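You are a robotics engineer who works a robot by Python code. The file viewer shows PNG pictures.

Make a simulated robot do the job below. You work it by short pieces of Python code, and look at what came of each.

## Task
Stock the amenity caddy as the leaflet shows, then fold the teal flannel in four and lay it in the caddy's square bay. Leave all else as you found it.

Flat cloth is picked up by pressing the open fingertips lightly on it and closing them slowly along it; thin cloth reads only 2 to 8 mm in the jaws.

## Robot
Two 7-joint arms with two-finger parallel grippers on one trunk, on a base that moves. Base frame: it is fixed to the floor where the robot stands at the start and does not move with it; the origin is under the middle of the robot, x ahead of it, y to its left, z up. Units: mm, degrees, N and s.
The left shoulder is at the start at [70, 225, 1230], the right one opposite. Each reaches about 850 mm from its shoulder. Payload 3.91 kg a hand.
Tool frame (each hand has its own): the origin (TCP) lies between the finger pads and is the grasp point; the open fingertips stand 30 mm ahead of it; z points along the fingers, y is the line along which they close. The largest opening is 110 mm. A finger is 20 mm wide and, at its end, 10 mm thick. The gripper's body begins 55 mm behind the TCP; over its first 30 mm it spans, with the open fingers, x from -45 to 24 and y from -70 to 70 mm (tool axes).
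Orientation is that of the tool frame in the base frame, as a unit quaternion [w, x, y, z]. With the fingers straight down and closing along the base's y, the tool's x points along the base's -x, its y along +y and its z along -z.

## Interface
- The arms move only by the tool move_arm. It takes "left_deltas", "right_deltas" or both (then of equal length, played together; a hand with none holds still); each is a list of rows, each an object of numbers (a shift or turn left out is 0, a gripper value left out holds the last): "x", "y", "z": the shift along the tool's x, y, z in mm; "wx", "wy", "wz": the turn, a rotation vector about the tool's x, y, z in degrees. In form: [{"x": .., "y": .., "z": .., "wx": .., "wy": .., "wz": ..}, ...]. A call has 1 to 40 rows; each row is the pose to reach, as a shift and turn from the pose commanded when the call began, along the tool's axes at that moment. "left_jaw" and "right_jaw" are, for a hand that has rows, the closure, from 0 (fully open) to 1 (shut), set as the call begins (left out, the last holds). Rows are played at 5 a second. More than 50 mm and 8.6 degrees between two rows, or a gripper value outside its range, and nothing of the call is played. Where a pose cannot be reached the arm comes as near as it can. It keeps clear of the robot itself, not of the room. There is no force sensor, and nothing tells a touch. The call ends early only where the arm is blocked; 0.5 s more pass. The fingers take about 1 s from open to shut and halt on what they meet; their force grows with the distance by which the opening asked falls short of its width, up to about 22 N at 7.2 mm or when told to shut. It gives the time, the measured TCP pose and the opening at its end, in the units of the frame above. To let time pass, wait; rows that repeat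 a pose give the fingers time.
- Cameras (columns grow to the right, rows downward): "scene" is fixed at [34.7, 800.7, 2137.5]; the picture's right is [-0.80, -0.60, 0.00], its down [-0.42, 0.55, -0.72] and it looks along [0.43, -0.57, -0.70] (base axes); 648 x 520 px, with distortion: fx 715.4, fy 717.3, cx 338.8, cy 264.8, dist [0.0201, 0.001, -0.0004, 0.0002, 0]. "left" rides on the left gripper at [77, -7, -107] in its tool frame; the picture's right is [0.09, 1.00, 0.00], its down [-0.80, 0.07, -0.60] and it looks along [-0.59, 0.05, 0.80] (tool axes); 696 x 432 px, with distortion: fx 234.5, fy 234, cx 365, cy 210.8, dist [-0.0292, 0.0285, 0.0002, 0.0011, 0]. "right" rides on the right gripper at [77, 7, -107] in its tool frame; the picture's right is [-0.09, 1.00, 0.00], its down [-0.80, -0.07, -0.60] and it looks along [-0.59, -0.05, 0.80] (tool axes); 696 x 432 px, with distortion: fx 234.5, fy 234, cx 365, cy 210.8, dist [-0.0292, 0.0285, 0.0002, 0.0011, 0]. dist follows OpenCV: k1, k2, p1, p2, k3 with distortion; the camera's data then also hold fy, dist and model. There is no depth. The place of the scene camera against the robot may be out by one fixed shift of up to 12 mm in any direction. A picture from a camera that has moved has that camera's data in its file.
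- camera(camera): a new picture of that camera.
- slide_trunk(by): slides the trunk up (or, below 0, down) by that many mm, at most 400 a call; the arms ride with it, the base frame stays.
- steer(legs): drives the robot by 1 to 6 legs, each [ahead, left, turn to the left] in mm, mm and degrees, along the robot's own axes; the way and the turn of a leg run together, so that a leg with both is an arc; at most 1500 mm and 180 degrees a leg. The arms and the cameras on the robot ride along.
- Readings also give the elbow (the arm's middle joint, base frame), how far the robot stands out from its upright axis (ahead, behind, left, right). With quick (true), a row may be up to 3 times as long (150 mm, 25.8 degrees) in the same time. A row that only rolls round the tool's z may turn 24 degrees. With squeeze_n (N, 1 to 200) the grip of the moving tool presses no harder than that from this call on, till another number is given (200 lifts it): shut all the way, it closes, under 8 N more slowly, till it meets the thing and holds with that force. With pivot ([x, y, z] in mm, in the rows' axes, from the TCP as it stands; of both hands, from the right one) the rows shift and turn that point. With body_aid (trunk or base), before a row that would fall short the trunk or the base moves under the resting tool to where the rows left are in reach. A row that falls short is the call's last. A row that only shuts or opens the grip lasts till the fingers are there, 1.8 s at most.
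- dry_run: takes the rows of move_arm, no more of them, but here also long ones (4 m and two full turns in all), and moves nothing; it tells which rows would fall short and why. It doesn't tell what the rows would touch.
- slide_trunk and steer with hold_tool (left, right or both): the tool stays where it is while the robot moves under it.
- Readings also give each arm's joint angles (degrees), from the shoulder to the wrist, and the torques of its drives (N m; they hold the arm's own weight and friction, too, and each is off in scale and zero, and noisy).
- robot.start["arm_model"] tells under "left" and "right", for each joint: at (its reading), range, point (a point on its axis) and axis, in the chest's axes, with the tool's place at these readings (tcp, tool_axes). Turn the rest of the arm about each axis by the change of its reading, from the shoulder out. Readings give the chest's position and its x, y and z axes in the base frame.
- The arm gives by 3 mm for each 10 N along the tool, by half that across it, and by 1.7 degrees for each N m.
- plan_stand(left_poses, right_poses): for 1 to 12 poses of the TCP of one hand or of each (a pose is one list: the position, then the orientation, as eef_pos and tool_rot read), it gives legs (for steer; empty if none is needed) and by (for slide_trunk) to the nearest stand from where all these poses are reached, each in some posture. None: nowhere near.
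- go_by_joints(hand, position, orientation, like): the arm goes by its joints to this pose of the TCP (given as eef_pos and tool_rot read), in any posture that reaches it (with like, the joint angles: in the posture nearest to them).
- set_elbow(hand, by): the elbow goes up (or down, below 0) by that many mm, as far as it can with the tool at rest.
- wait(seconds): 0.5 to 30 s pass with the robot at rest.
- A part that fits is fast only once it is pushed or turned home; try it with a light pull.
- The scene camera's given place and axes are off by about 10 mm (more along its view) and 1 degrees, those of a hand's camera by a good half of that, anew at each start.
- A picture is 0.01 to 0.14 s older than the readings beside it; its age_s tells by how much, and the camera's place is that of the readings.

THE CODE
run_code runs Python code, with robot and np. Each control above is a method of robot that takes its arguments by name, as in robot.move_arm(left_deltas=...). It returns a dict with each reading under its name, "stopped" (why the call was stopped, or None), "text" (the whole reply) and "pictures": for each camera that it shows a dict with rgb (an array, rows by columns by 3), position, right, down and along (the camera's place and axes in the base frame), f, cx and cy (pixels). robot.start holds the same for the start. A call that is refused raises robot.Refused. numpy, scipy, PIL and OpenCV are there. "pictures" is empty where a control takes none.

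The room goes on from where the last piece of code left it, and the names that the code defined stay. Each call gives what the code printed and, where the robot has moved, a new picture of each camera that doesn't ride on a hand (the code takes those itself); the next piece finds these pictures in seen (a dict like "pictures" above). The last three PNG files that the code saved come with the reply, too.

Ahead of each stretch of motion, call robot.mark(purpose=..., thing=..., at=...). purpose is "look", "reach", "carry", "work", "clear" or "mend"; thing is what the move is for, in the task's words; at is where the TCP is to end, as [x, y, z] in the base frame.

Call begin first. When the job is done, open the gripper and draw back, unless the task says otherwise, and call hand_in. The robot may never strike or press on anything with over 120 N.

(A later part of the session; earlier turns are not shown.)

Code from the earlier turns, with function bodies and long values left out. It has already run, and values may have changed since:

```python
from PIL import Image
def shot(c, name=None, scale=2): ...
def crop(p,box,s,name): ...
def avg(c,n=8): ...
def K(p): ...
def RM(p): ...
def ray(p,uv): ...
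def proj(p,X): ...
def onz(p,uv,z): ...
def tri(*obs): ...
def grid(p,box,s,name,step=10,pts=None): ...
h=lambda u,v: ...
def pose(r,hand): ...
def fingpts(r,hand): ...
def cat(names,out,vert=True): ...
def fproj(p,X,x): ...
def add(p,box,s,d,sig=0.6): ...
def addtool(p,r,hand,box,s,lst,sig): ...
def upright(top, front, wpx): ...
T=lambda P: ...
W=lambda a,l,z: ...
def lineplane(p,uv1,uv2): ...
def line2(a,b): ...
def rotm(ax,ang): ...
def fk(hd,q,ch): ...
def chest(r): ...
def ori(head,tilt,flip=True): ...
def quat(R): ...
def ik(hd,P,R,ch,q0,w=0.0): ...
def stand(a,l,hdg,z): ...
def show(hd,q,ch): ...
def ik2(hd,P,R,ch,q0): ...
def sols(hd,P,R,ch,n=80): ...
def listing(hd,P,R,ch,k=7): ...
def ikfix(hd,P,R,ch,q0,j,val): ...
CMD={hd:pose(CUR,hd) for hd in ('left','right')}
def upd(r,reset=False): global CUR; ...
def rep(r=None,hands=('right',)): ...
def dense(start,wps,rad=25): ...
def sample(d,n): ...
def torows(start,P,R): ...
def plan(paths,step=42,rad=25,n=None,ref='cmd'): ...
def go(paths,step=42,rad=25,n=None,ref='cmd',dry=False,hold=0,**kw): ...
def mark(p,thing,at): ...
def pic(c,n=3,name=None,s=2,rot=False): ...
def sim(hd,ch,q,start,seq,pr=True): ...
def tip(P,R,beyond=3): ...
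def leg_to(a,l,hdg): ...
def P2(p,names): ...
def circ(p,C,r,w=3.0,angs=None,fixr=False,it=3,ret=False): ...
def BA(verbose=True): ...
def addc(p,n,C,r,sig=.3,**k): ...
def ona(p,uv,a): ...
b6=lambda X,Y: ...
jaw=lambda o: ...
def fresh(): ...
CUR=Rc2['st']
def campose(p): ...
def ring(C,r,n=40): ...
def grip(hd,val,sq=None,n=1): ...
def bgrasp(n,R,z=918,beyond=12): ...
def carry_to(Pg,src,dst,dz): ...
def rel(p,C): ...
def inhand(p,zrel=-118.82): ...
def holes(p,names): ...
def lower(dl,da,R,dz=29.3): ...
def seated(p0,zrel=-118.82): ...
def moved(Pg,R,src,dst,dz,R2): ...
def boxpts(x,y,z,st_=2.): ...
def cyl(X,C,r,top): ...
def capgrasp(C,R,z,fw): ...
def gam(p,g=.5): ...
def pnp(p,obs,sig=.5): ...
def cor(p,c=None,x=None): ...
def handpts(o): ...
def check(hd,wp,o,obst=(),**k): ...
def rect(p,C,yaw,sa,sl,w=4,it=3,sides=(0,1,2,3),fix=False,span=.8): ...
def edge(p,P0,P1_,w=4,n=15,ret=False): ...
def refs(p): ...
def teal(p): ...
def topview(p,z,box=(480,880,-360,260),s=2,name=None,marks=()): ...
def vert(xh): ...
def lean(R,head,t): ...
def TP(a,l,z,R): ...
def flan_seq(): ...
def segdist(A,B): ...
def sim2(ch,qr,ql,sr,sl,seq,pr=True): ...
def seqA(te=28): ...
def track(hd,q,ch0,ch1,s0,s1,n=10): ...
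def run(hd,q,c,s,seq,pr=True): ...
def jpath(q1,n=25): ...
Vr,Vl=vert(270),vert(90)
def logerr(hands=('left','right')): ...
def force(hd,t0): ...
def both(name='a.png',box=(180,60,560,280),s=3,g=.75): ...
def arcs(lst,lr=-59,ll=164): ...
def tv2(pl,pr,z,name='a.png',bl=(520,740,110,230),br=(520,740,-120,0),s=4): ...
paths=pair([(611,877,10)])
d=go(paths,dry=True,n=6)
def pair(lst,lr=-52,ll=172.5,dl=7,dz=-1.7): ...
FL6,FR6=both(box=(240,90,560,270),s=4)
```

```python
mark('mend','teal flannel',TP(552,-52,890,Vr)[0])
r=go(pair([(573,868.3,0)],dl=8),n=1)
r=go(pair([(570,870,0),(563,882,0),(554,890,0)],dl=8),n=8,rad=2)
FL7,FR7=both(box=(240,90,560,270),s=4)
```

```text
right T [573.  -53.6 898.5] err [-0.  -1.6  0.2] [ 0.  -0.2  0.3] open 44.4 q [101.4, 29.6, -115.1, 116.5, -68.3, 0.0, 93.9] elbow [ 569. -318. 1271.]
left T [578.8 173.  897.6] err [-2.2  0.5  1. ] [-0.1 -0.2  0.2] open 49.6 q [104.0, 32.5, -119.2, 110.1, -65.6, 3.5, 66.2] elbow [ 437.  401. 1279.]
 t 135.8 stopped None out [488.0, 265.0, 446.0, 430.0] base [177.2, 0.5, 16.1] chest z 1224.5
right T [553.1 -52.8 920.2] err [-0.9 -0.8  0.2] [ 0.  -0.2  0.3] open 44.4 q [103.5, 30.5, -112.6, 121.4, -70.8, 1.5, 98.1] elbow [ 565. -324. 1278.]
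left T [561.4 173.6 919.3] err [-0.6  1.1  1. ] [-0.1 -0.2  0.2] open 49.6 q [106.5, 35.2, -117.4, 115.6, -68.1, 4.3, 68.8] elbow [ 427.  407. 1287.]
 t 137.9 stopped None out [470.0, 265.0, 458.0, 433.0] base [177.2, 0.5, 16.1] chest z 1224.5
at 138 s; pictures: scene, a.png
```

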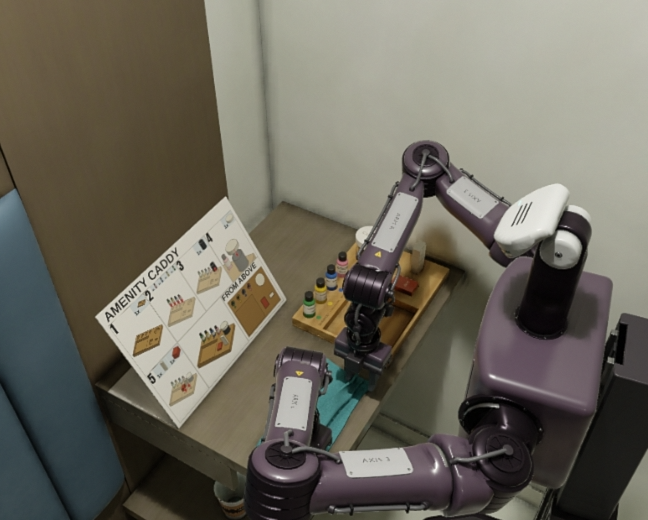

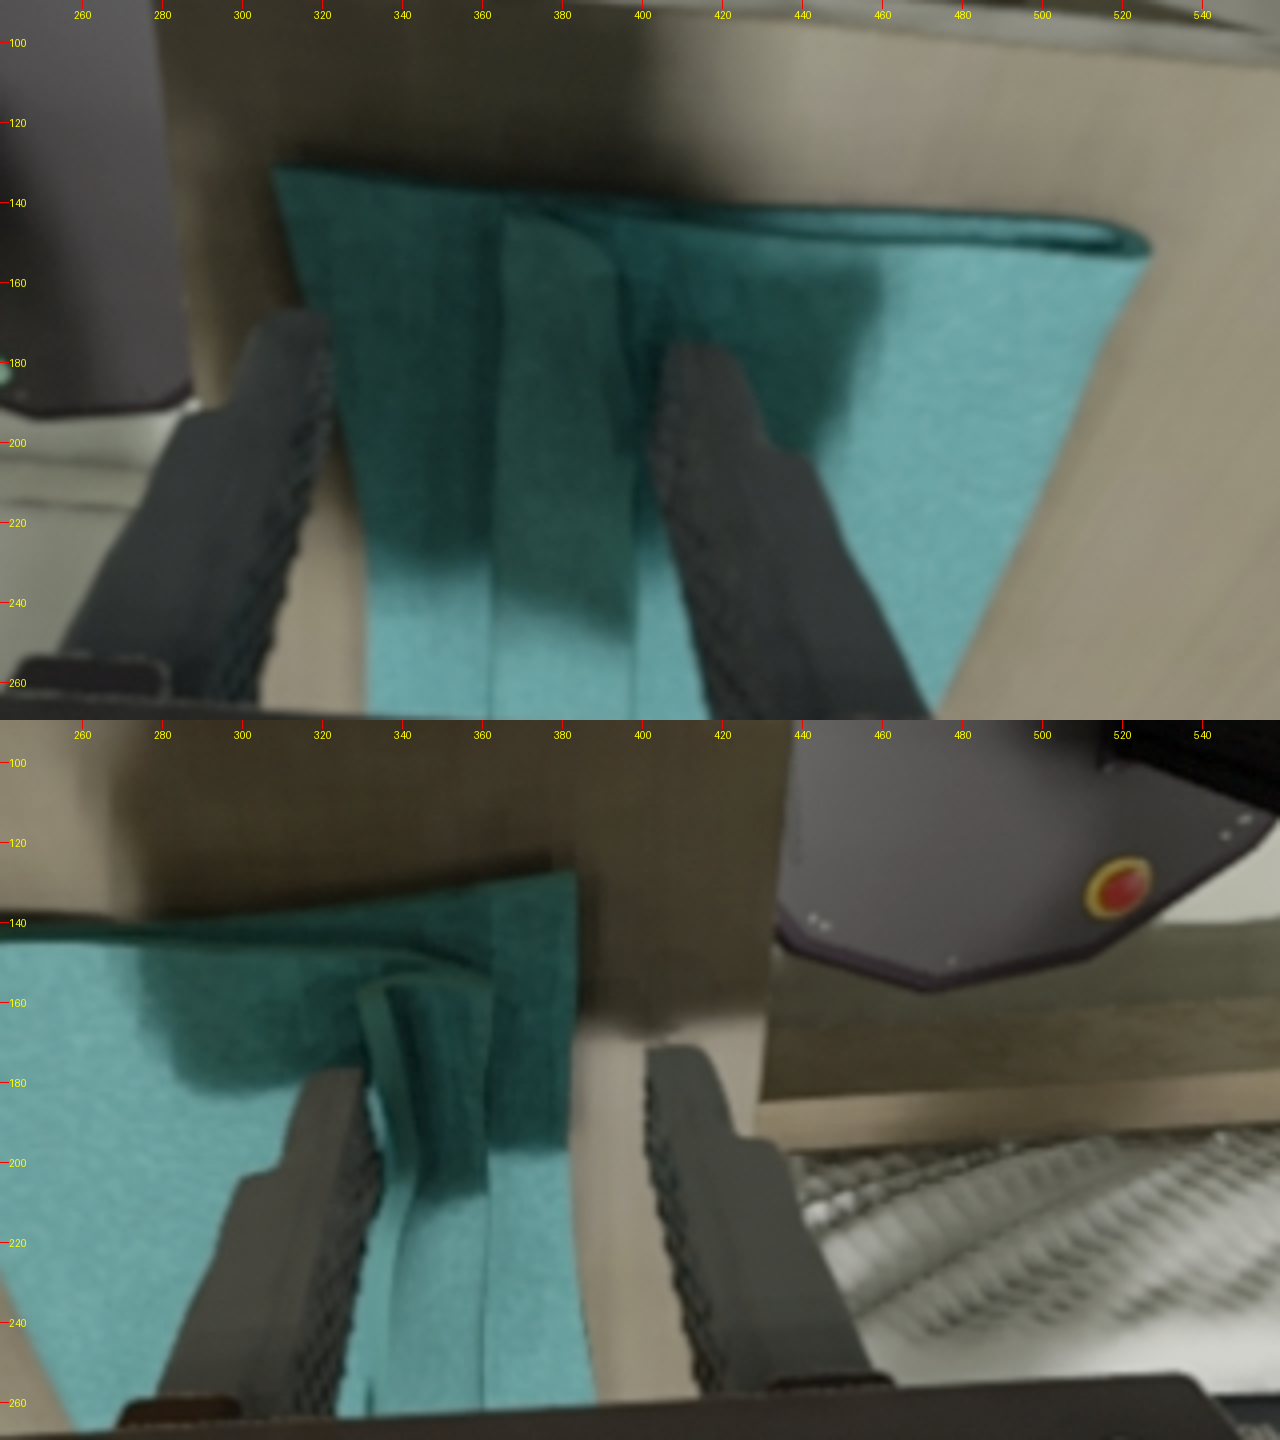

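```python
mark('mend','teal flannel',TP(506,-52,871,Vr)[0])
r=go(pair([(557,888,0),(556,881.5,0),(545,883,0),(532,886,0),(523,884,0)],dl=7),n=10,rad=2)
FL8,FR8=both(box=(240,90,560,270),s=4)
S=pic('scene',4);grid(S,(220,330,390,480),6,'b.png',20)
```

```text
right T [523.5 -52.5 914.8] err [ 0.5 -0.5  0.8] [-0.1 -0.2  0.3] open 44.4 q [103.0, 29.3, -112.9, 126.2, -70.2, -0.7, 103.7] elbow [ 565. -319. 1279.]
left T [529.8 174.6 913.5] err [-0.2  2.1  1.2] [-0.2 -0.3  0.2] open 49.6 q [107.0, 37.3, -118.7, 122.0, -67.4, 1.7, 72.4] elbow [ 417.  415. 1287.]
 t 140.4 stopped None out [440.0, 265.0, 469.0, 427.0] base [177.2, 0.5, 16.1] chest z 1223.7
at 140 s; pictures: scene, a.png, b.png
```

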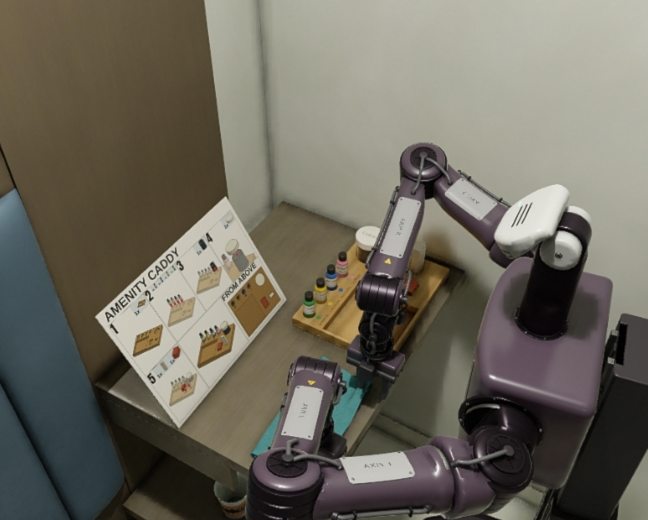

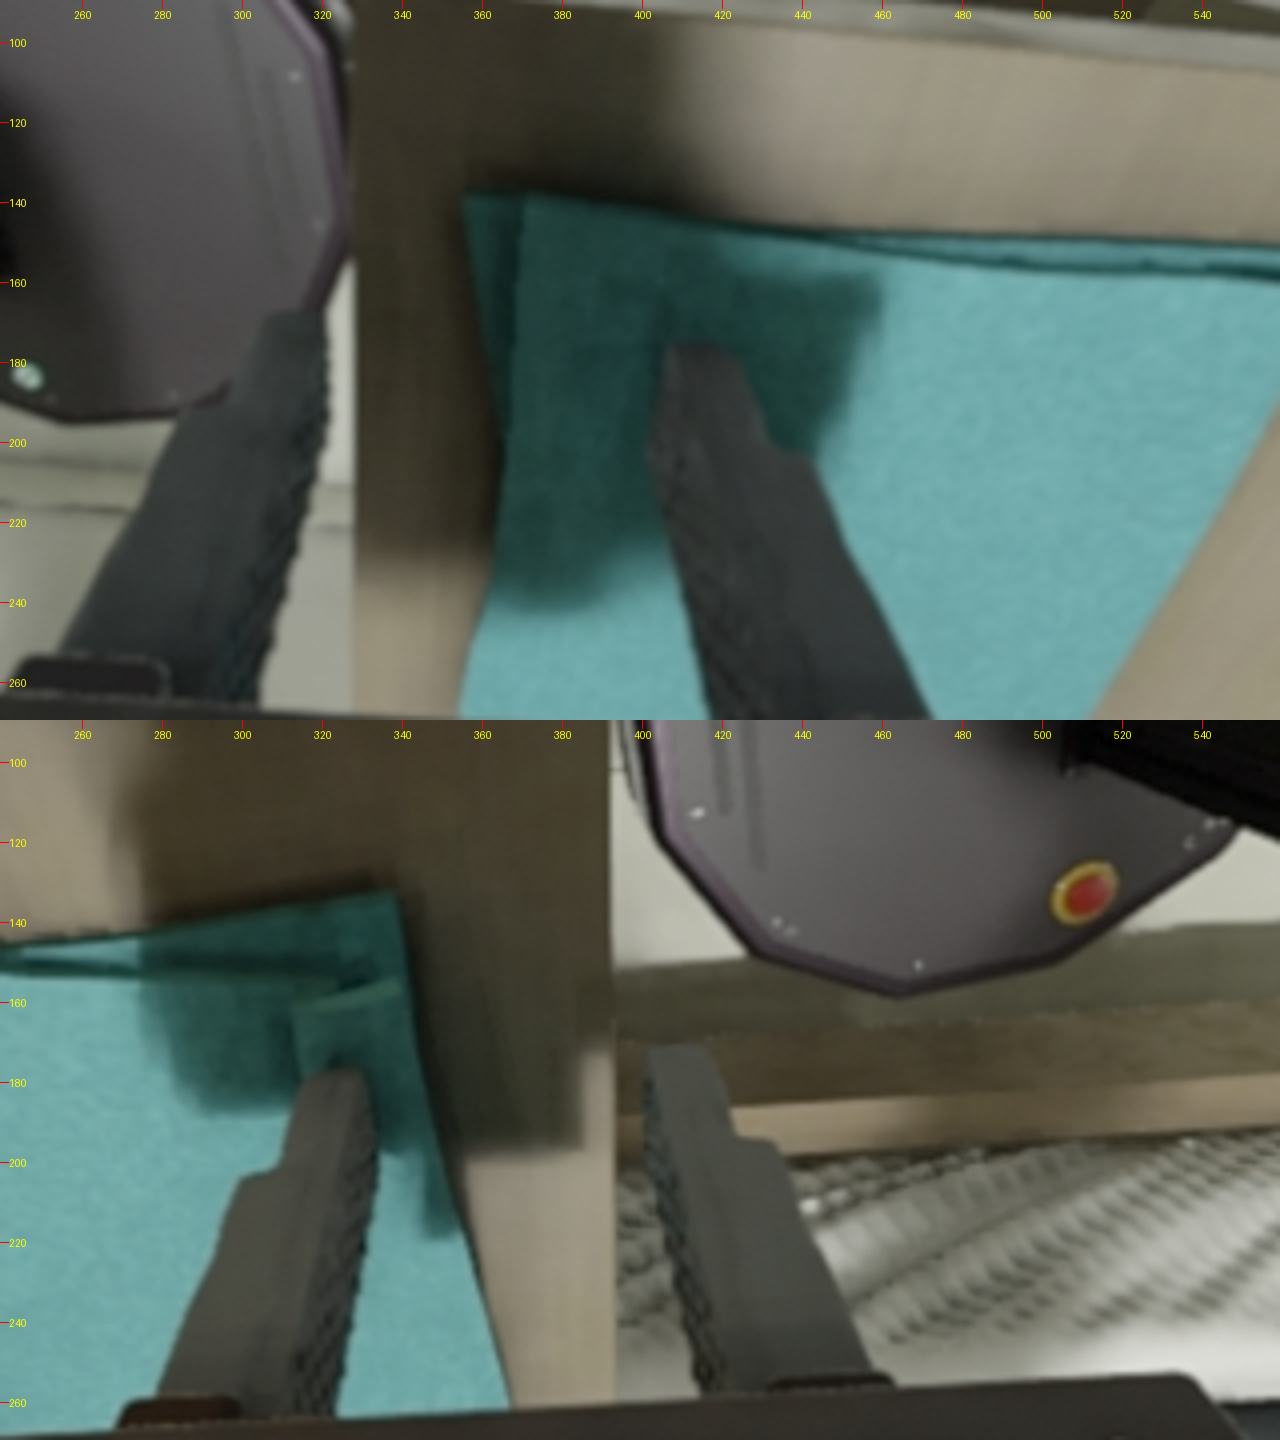

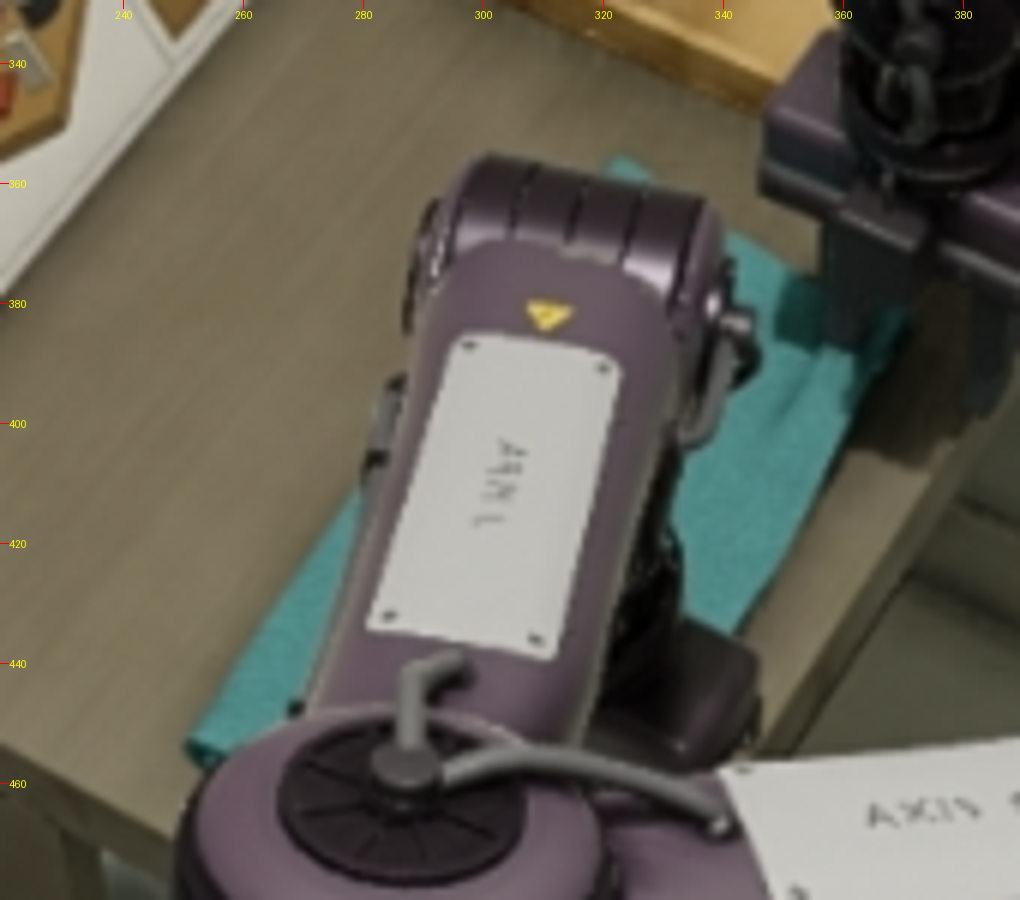

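```python
import inspect
rep(CUR) if False else None
print(CMD)
```

```text
{'left': (array([505.85, 234.04, 912.3 ]), array([[-0.12,  0.99,  0.  ],
       [ 0.99,  0.12,  0.  ],
       [ 0.  ,  0.  , -1.  ]])), 'right': (array([525.48,  10.29, 914.  ]), array([[ 0.12, -0.99,  0.  ],
       [-0.99, -0.12, -0.  ],
       [ 0.  ,  0.  , -1.  ]]))}
at 140 s; pictures: none, as the robot has not moved
```

```python
pl,pr=both('a.png',box=(150,40,600,300),s=2)
ps=pic('scene',6)
topview(gam(ps,.75),866,(480,880,-360,260),2,'b.png')
grid(gam(ps,.75),(0,0,648,520),2,'c.png',40)
```

```text
at 140 s; pictures: a.png, b.png, c.png
```

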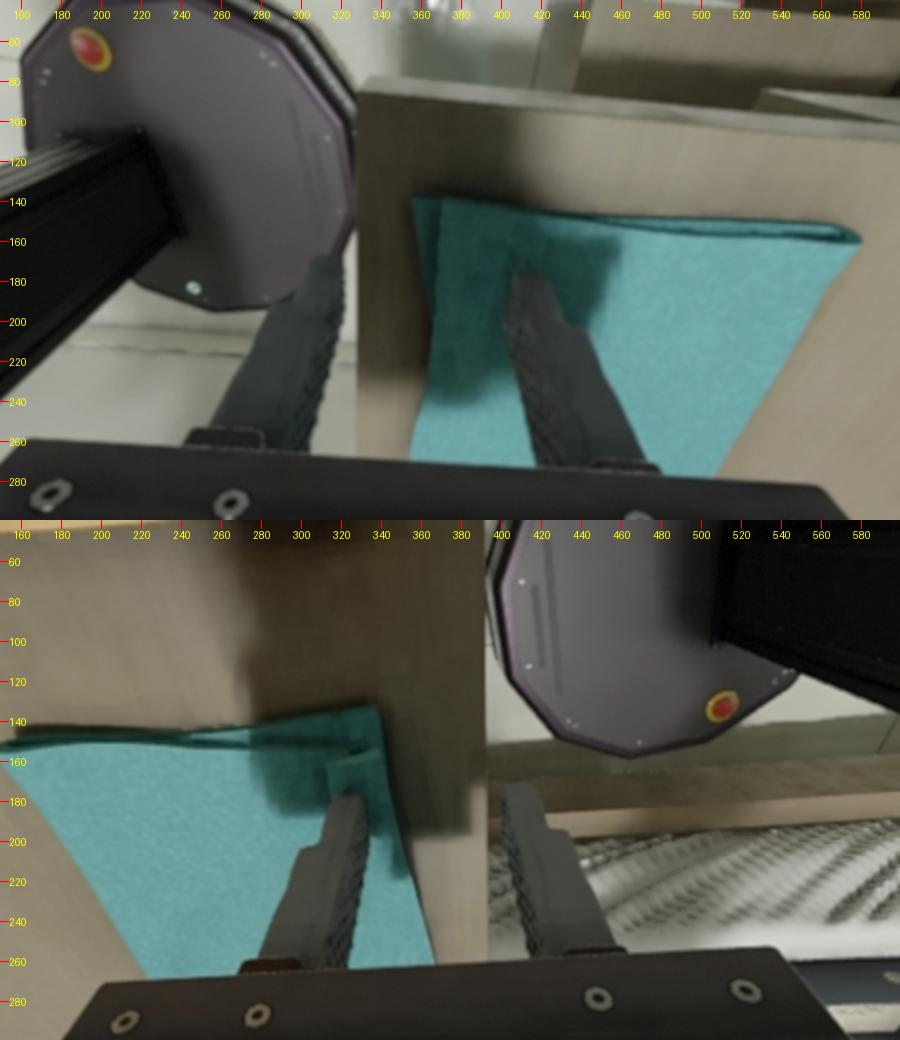

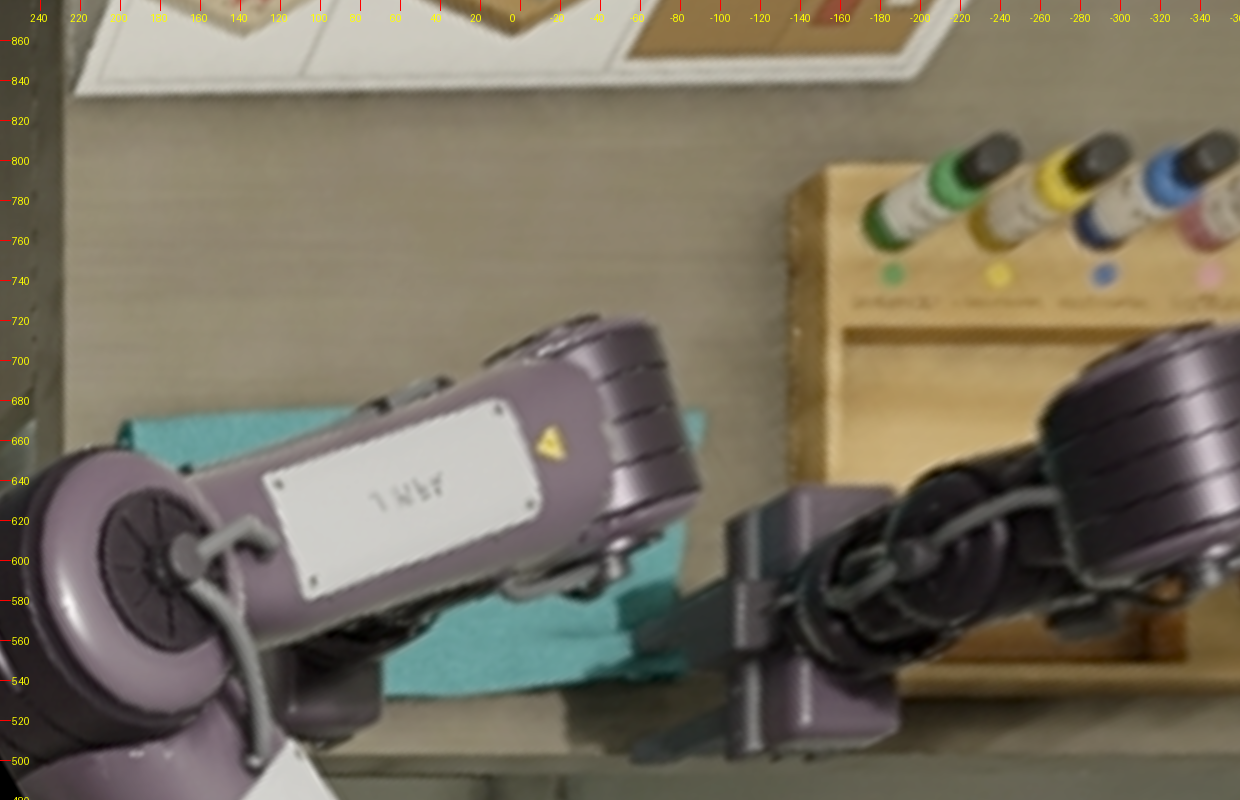

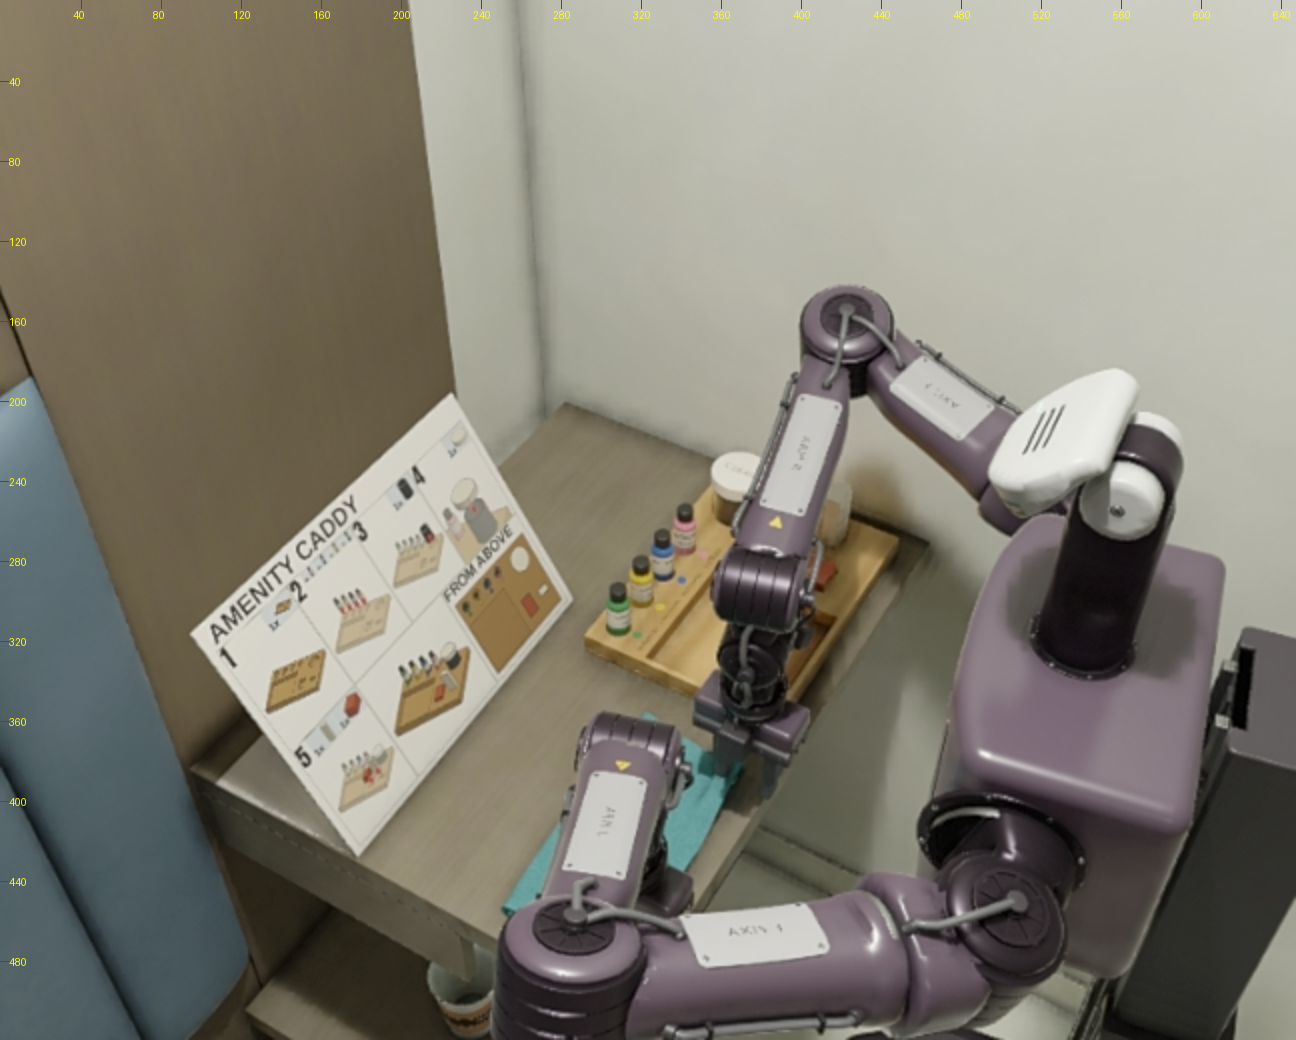

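```python
pr=pic('right',10)
grid(gam(pr,.55),(240,110,400,270),7,'a.png',10)
grid(gam(ps,.6),(320,350,400,430),12,'b.png',10)
topview(gam(pr,.6),868,(500,700,-120,40),5,'c.png')
print(T(cor(pr)['position']))
```

```text
[ 519.15 -135.34 1019.92]
at 140 s; pictures: a.png, b.png, c.png
```

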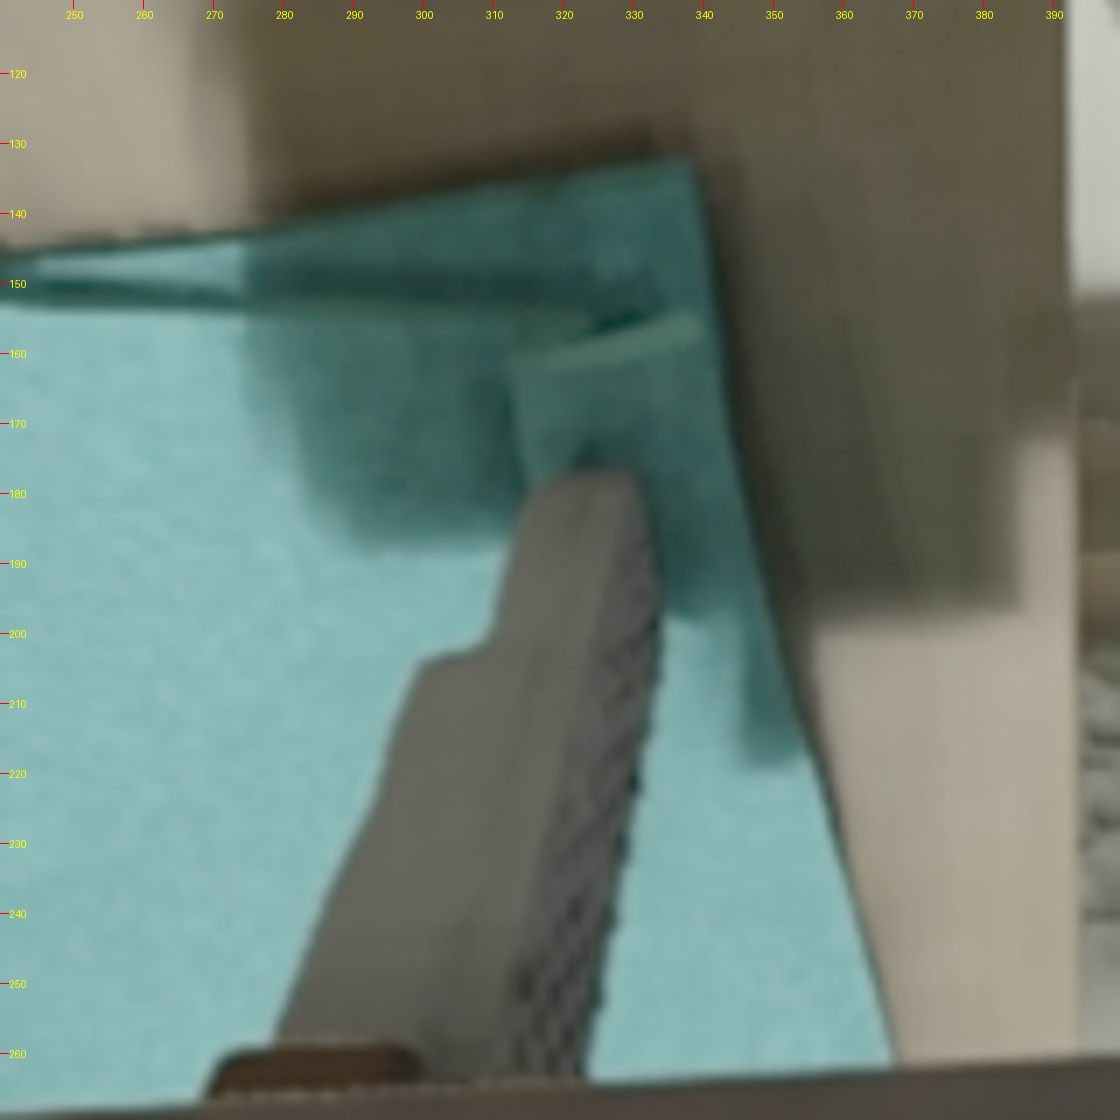

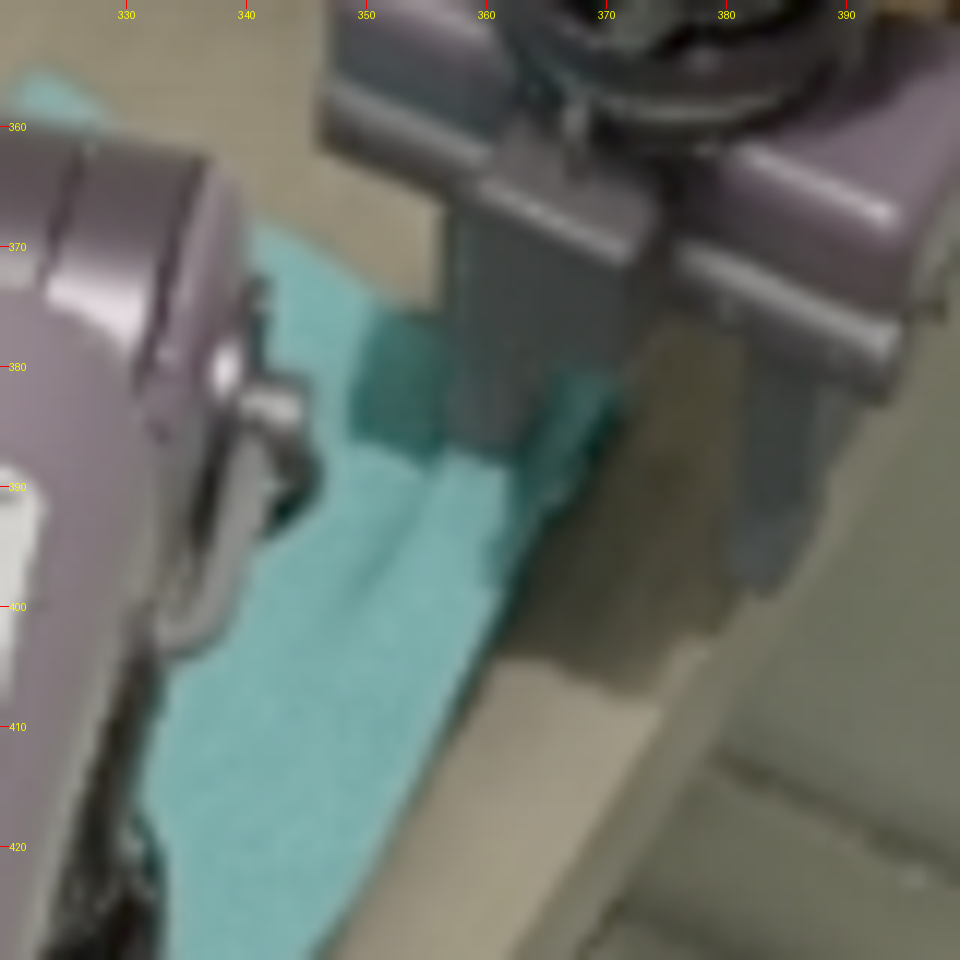

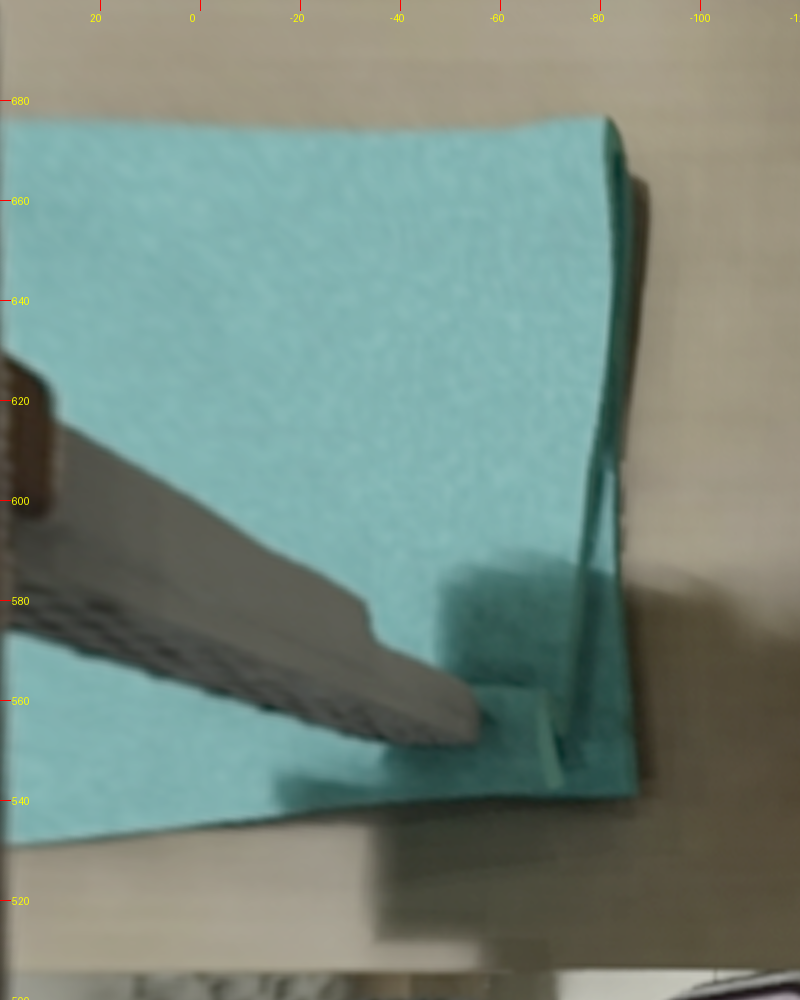

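```python
def sheet(names,fn,box=(150,40,600,300),s=1.5,cols=2):
    ims=[]
    from PIL import ImageDraw
    for n in names:
        p=globals()[n];im=Image.fromarray(gam(p,.7)['rgb']).crop(box);im=im.resize((int(im.width*s),int(im.height*s)),Image.BICUBIC)
        ImageDraw.Draw(im).text((5,5),n+' t=%s'%p['st']['time'],fill='yellow');ims.append(im)
    w,h=ims[0].size;rows=(len(ims)+cols-1)//cols;o=Image.new('RGB',(w*cols,h*rows))
    for i,im in enumerate(ims):o.paste(im,((i%cols)*w,(i//cols)*h))
    o.save(fn)
sheet(['FL2','FR2','FL3','FR3','FL4','FR4'],'a.png')
sheet(['FL5','FR5','FL6','FR6','FL7','FR7'],'b.png')
for n in ['FR1','FR2','FR3','FR4','FR5','FR6','FR7','FR8']:
    st=globals()[n]['st'];t,R=pose(st,'right');print(n,T(t+R[:,2]*30).round(),st['right_opening'])
```

```text
FR1 [778. -59. 864.] 50.3
FR2 [778. -59. 864.] 4.5
FR3 [625. -52. 899.] 4.4
FR4 [613. -53. 877.] 24.6
FR5 [613. -53. 872.] 44.4
FR6 [572. -54. 873.] 44.4
FR7 [553. -53. 890.] 44.4
FR8 [524. -52. 885.] 44.4
at 140 s; pictures: a.png, b.png
```

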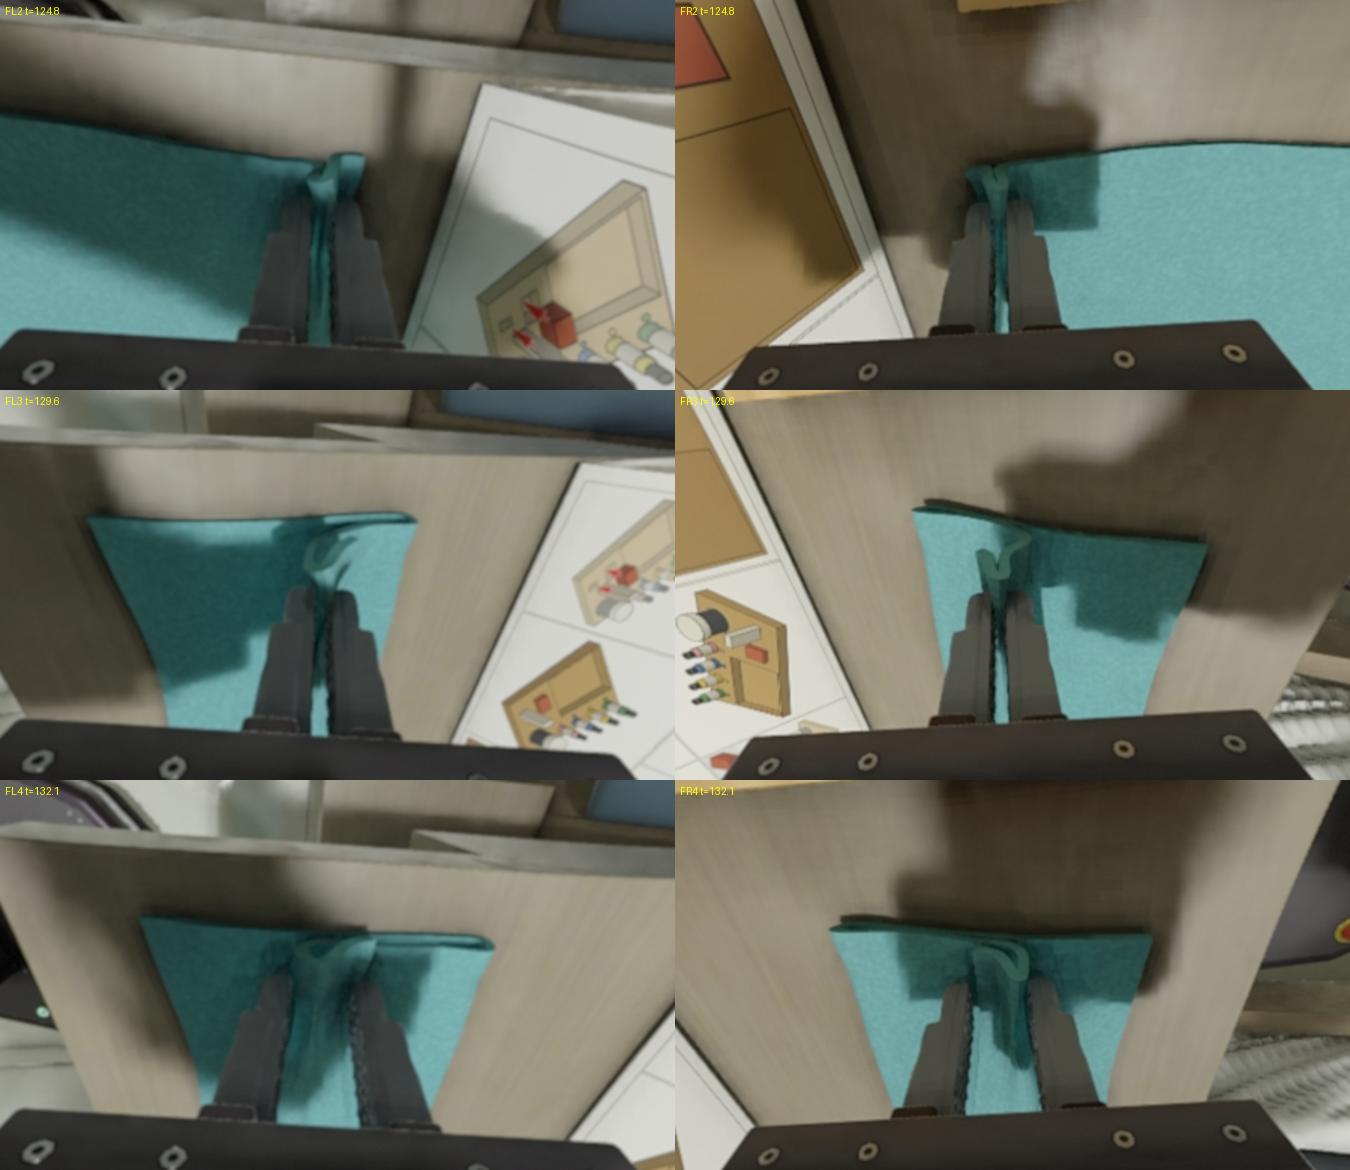

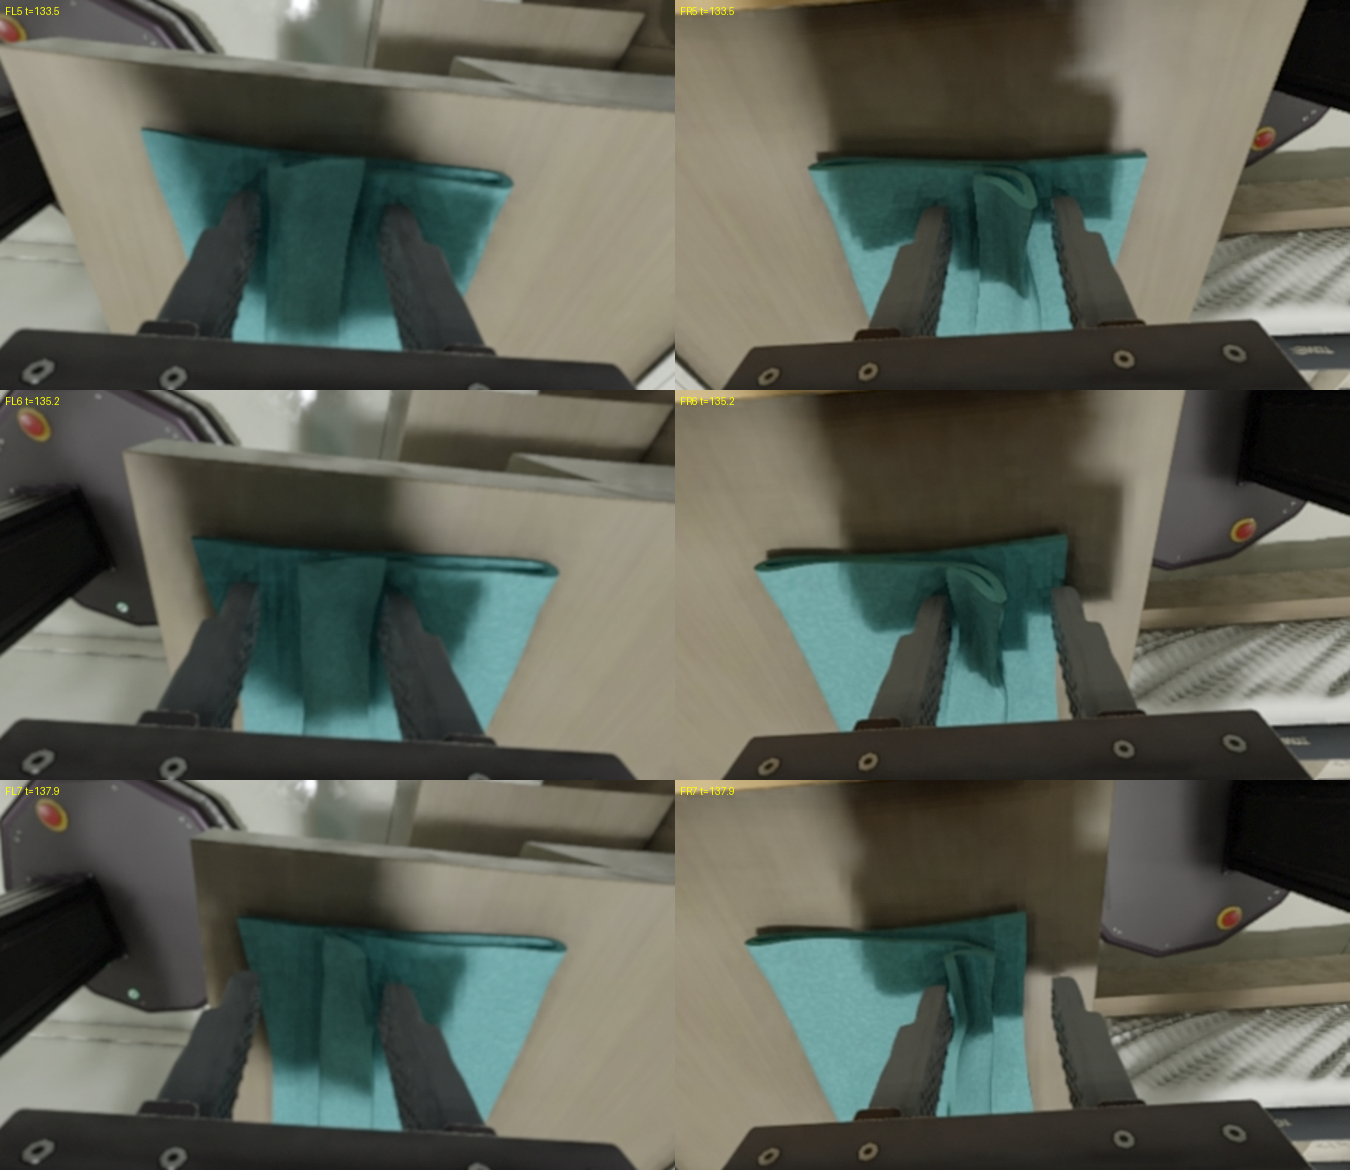

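```python
ch=chest(CUR)
def seqfor(xh,t1=20,t2=45):
    V=vert(xh)
    return [('over',*TP(603,57,930,V)),('pinch',*TP(603,57,866,V)),('lift',*TP(603,50,1000,V)),('bay',*TP(625,-290,1000,lean(V,90,t1))),('touch',*TP(625,-285,958,lean(V,90,t1))),('mid',*TP(625,-245,925,lean(V,90,(t1+t2)/2))),('laid',*TP(625,-212,884,lean(V,90,t2))),('out',*TP(625,-140,950,lean(V,90,t2)))]
for hd in ['left','right']:
    for xh in [0,180]:
        print(hd,xh);sim(hd,ch,CUR[hd+'_joint angles'],CMD[hd],seqfor(xh))
print(CUR["left joints allow a turn about the tool's z of"],CUR["right joints allow a turn about the tool's z of"],CUR['trunk travel left (down, up)'])
```

```text
left 0
over     e 0 minl 0 q [ 115.   10. -119.  101.  -62.   20.   -9.] marg 22 elbow [ 474.  290. 1341.] w5 [ 578.   53. 1221.] w6 [ 603.   57. 1150.]
pinch    e 0 minl 0 q [ 108.    7. -123.   98.  -57.   13.  -10.] marg 24 elbow [ 490.  280. 1305.] w5 [ 586.   54. 1159.] w6 [ 603.   57. 1086.]
lift     e 0 minl 0 q [ 122.   10. -114.  101.  -67.   28.  -10.] marg 17 elbow [ 456.  291. 1376.] w5 [ 568.   44. 1286.] w6 [ 603.   50. 1220.]
bay      e 74 minl 0 q [ 78. -22. -69.  47. -83.   7. -42.] marg 1 elbow [ 493.  128. 1175.] w5 [ 669.  -93. 1216.] w6 [ 655. -128. 1152.]
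touch    e 201 minl 0 q [ 104.  -22. -107.   60.  -66.   32.   -9.] marg 1 elbow [ 490.  128. 1286.] w5 [ 612. -126. 1238.] w6 [ 644. -133. 1170.]
mid      e 96 minl 0 q [ 86. -13. -96.  68. -53.   9. -16.] marg 10 elbow [ 506.  173. 1204.] w5 [ 614.  -90. 1175.] w6 [ 625. -127. 1111.]
laid     e 0 minl 0 q [ 76.   1. -97.  78. -39.   7. -25.] marg 24 elbow [ 498.  247. 1149.] w5 [ 616.   -7. 1095.] w6 [ 625.  -56. 1040.]
out      e 0 minl 0 q [ 82.  15. -92.  92. -44.  10. -22.] marg 38 elbow [ 487.  320. 1184.] w5 [ 612.   64. 1161.] w6 [ 625.   16. 1106.]
left 180
over     e 0 minl 0 q [ 101.   14. -102.   98.  -79.    9.  164.] marg 5 elbow [ 487.  315. 1275.] w5 [ 592.   54. 1224.] w6 [ 603.   57. 1150.]
pinch    e 0 minl 0 q [  95.   13. -107.   95.  -73.    3.  162.] marg 10 elbow [ 493.  308. 1241.] w5 [ 599.   56. 1161.] w6 [ 603.   57. 1086.]
lift     e 0 minl 0 q [109.  13. -99.  98. -83.  18. 165.] marg 1 elbow [ 477.  309. 1318.] w5 [ 581.   44. 1291.] w6 [ 603.   50. 1220.]
bay      e 34 minl 0 q [ 99. -22. -93.  62. -61.  14. 171.] marg 1 elbow [ 493.  127. 1267.] w5 [ 589. -142. 1262.] w6 [ 610. -172. 1197.]
touch    e 106 minl 0 q [ 84. -22. -83.  57. -72.  -0. 157.] marg 1 elbow [ 496.  128. 1198.] w5 [ 617. -130. 1219.] w6 [ 616. -162. 1151.]
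mid      e 97 minl 0 q [ 86. -13. -96.  68. -53.   9. 164.] marg 8 elbow [ 506.  173. 1204.] w5 [ 614.  -90. 1175.] w6 [ 625. -127. 1111.]
laid     e 0 minl 0 q [ 76.   1. -97.  78. -39.   7. 155.] marg 17 elbow [ 498.  247. 1149.] w5 [ 616.   -7. 1095.] w6 [ 625.  -56. 1040.]
out      e 0 minl 0 q [ 82.  15. -92.  92. -44.  10. 158.] marg 14 elbow [ 487.  320. 1184.] w5 [ 613.   64. 1161.] w6 [ 625.   16. 1106.]
right 0
over     e 0 minl -315 q [ 113.    8. -116.   99.  -64.   19.    9.] marg 20 elbow [ 561. -209. 1333.] w5 [ 579.   53. 1221.] w6 [ 603.   57. 1150.]
pinch    e 0 minl -209 q [ 106.    6. -121.   96.  -59.   13.    9.] marg 25 elbow [ 571. -195. 1297.] w5 [ 586.   54. 1159.] w6 [ 603.   57. 1086.]
lift     e 0 minl -227 q [ 121.   11. -112.  101.  -69.   27.    8.] marg 15 elbow [ 545. -227. 1370.] w5 [ 570.   45. 1287.] w6 [ 603.   50. 1220.]
bay      e 0 minl -406 q [ 140.   45. -142.  119.  -83.   16.  -23.] marg 1 elbow [ 468. -406. 1383.] w5 [ 606. -182. 1272.] w6 [ 625. -215. 1207.]
touch    e 0 minl -406 q [ 133.   44. -143.  118.  -78.   11.  -20.] marg 4 elbow [ 486. -398. 1368.] w5 [ 611. -180. 1232.] w6 [ 625. -210. 1165.]
mid      e 0 minl -396 q [ 120.   24. -139.  111.  -81.   12.   -7.] marg 3 elbow [ 545. -297. 1353.] w5 [ 610.  -86. 1171.] w6 [ 625. -127. 1111.]
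laid     e 0 minl -295 q [ 109.    3. -143.   98.  -83.   17.   -1.] marg 1 elbow [ 567. -186. 1309.] w5 [ 603.   -6. 1090.] w6 [ 625.  -56. 1040.]
out      e 0 minl -184 q [ 120.  -10. -142.   95.  -83.   34.   -4.] marg 1 elbow [ 529. -124. 1358.] w5 [ 583.   61. 1147.] w6 [ 625.   16. 1106.]
right 180
over     e 27 minl -316 q [ 95.  13. -97.  90. -83.   8. 171.] marg 1 elbow [ 581. -231. 1248.] w5 [ 621.   51. 1221.] w6 [ 628.   52. 1146.]
pinch    e 27 minl -232 q [ 83.  13. -94.  88. -83.  -5. 171.] marg 1 elbow [ 580. -232. 1187.] w5 [ 625.   49. 1157.] w6 [ 616.   52. 1082.]
lift     e 32 minl -235 q [ 109.   13. -101.   92.  -83.   23.  171.] marg 1 elbow [ 567. -231. 1318.] w5 [ 609.   50. 1290.] w6 [ 633.   49. 1219.]
bay      e 31 minl -406 q [ 140.   45. -142.  119.  -83.   16.  157.] marg 1 elbow [ 468. -406. 1383.] w5 [ 606. -182. 1272.] w6 [ 625. -215. 1207.]
touch    e 0 minl -406 q [ 133.   44. -143.  118.  -78.   11.  160.] marg 4 elbow [ 486. -398. 1368.] w5 [ 611. -180. 1232.] w6 [ 625. -210. 1165.]
mid      e 3 minl -396 q [ 119.   25. -137.  111.  -83.   11.  171.] marg 1 elbow [ 547. -304. 1346.] w5 [ 614.  -87. 1172.] w6 [ 628. -128. 1111.]
laid     e 20 minl -302 q [ 109.    3. -144.   94.  -83.   20.  171.] marg 1 elbow [ 567. -185. 1307.] w5 [ 621.   -7. 1090.] w6 [ 643.  -58. 1041.]
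out      e 20 minl -184 q [ 120.  -12. -144.   91.  -83.   37.  171.] marg 1 elbow [ 527. -116. 1355.] w5 [ 594.   65. 1145.] w6 [ 637.   18. 1106.]
[250.0, -100.0] [70.0, -290.0] [-720.0, 220.0]
at 140 s; pictures: none, as the robot has not moved
```

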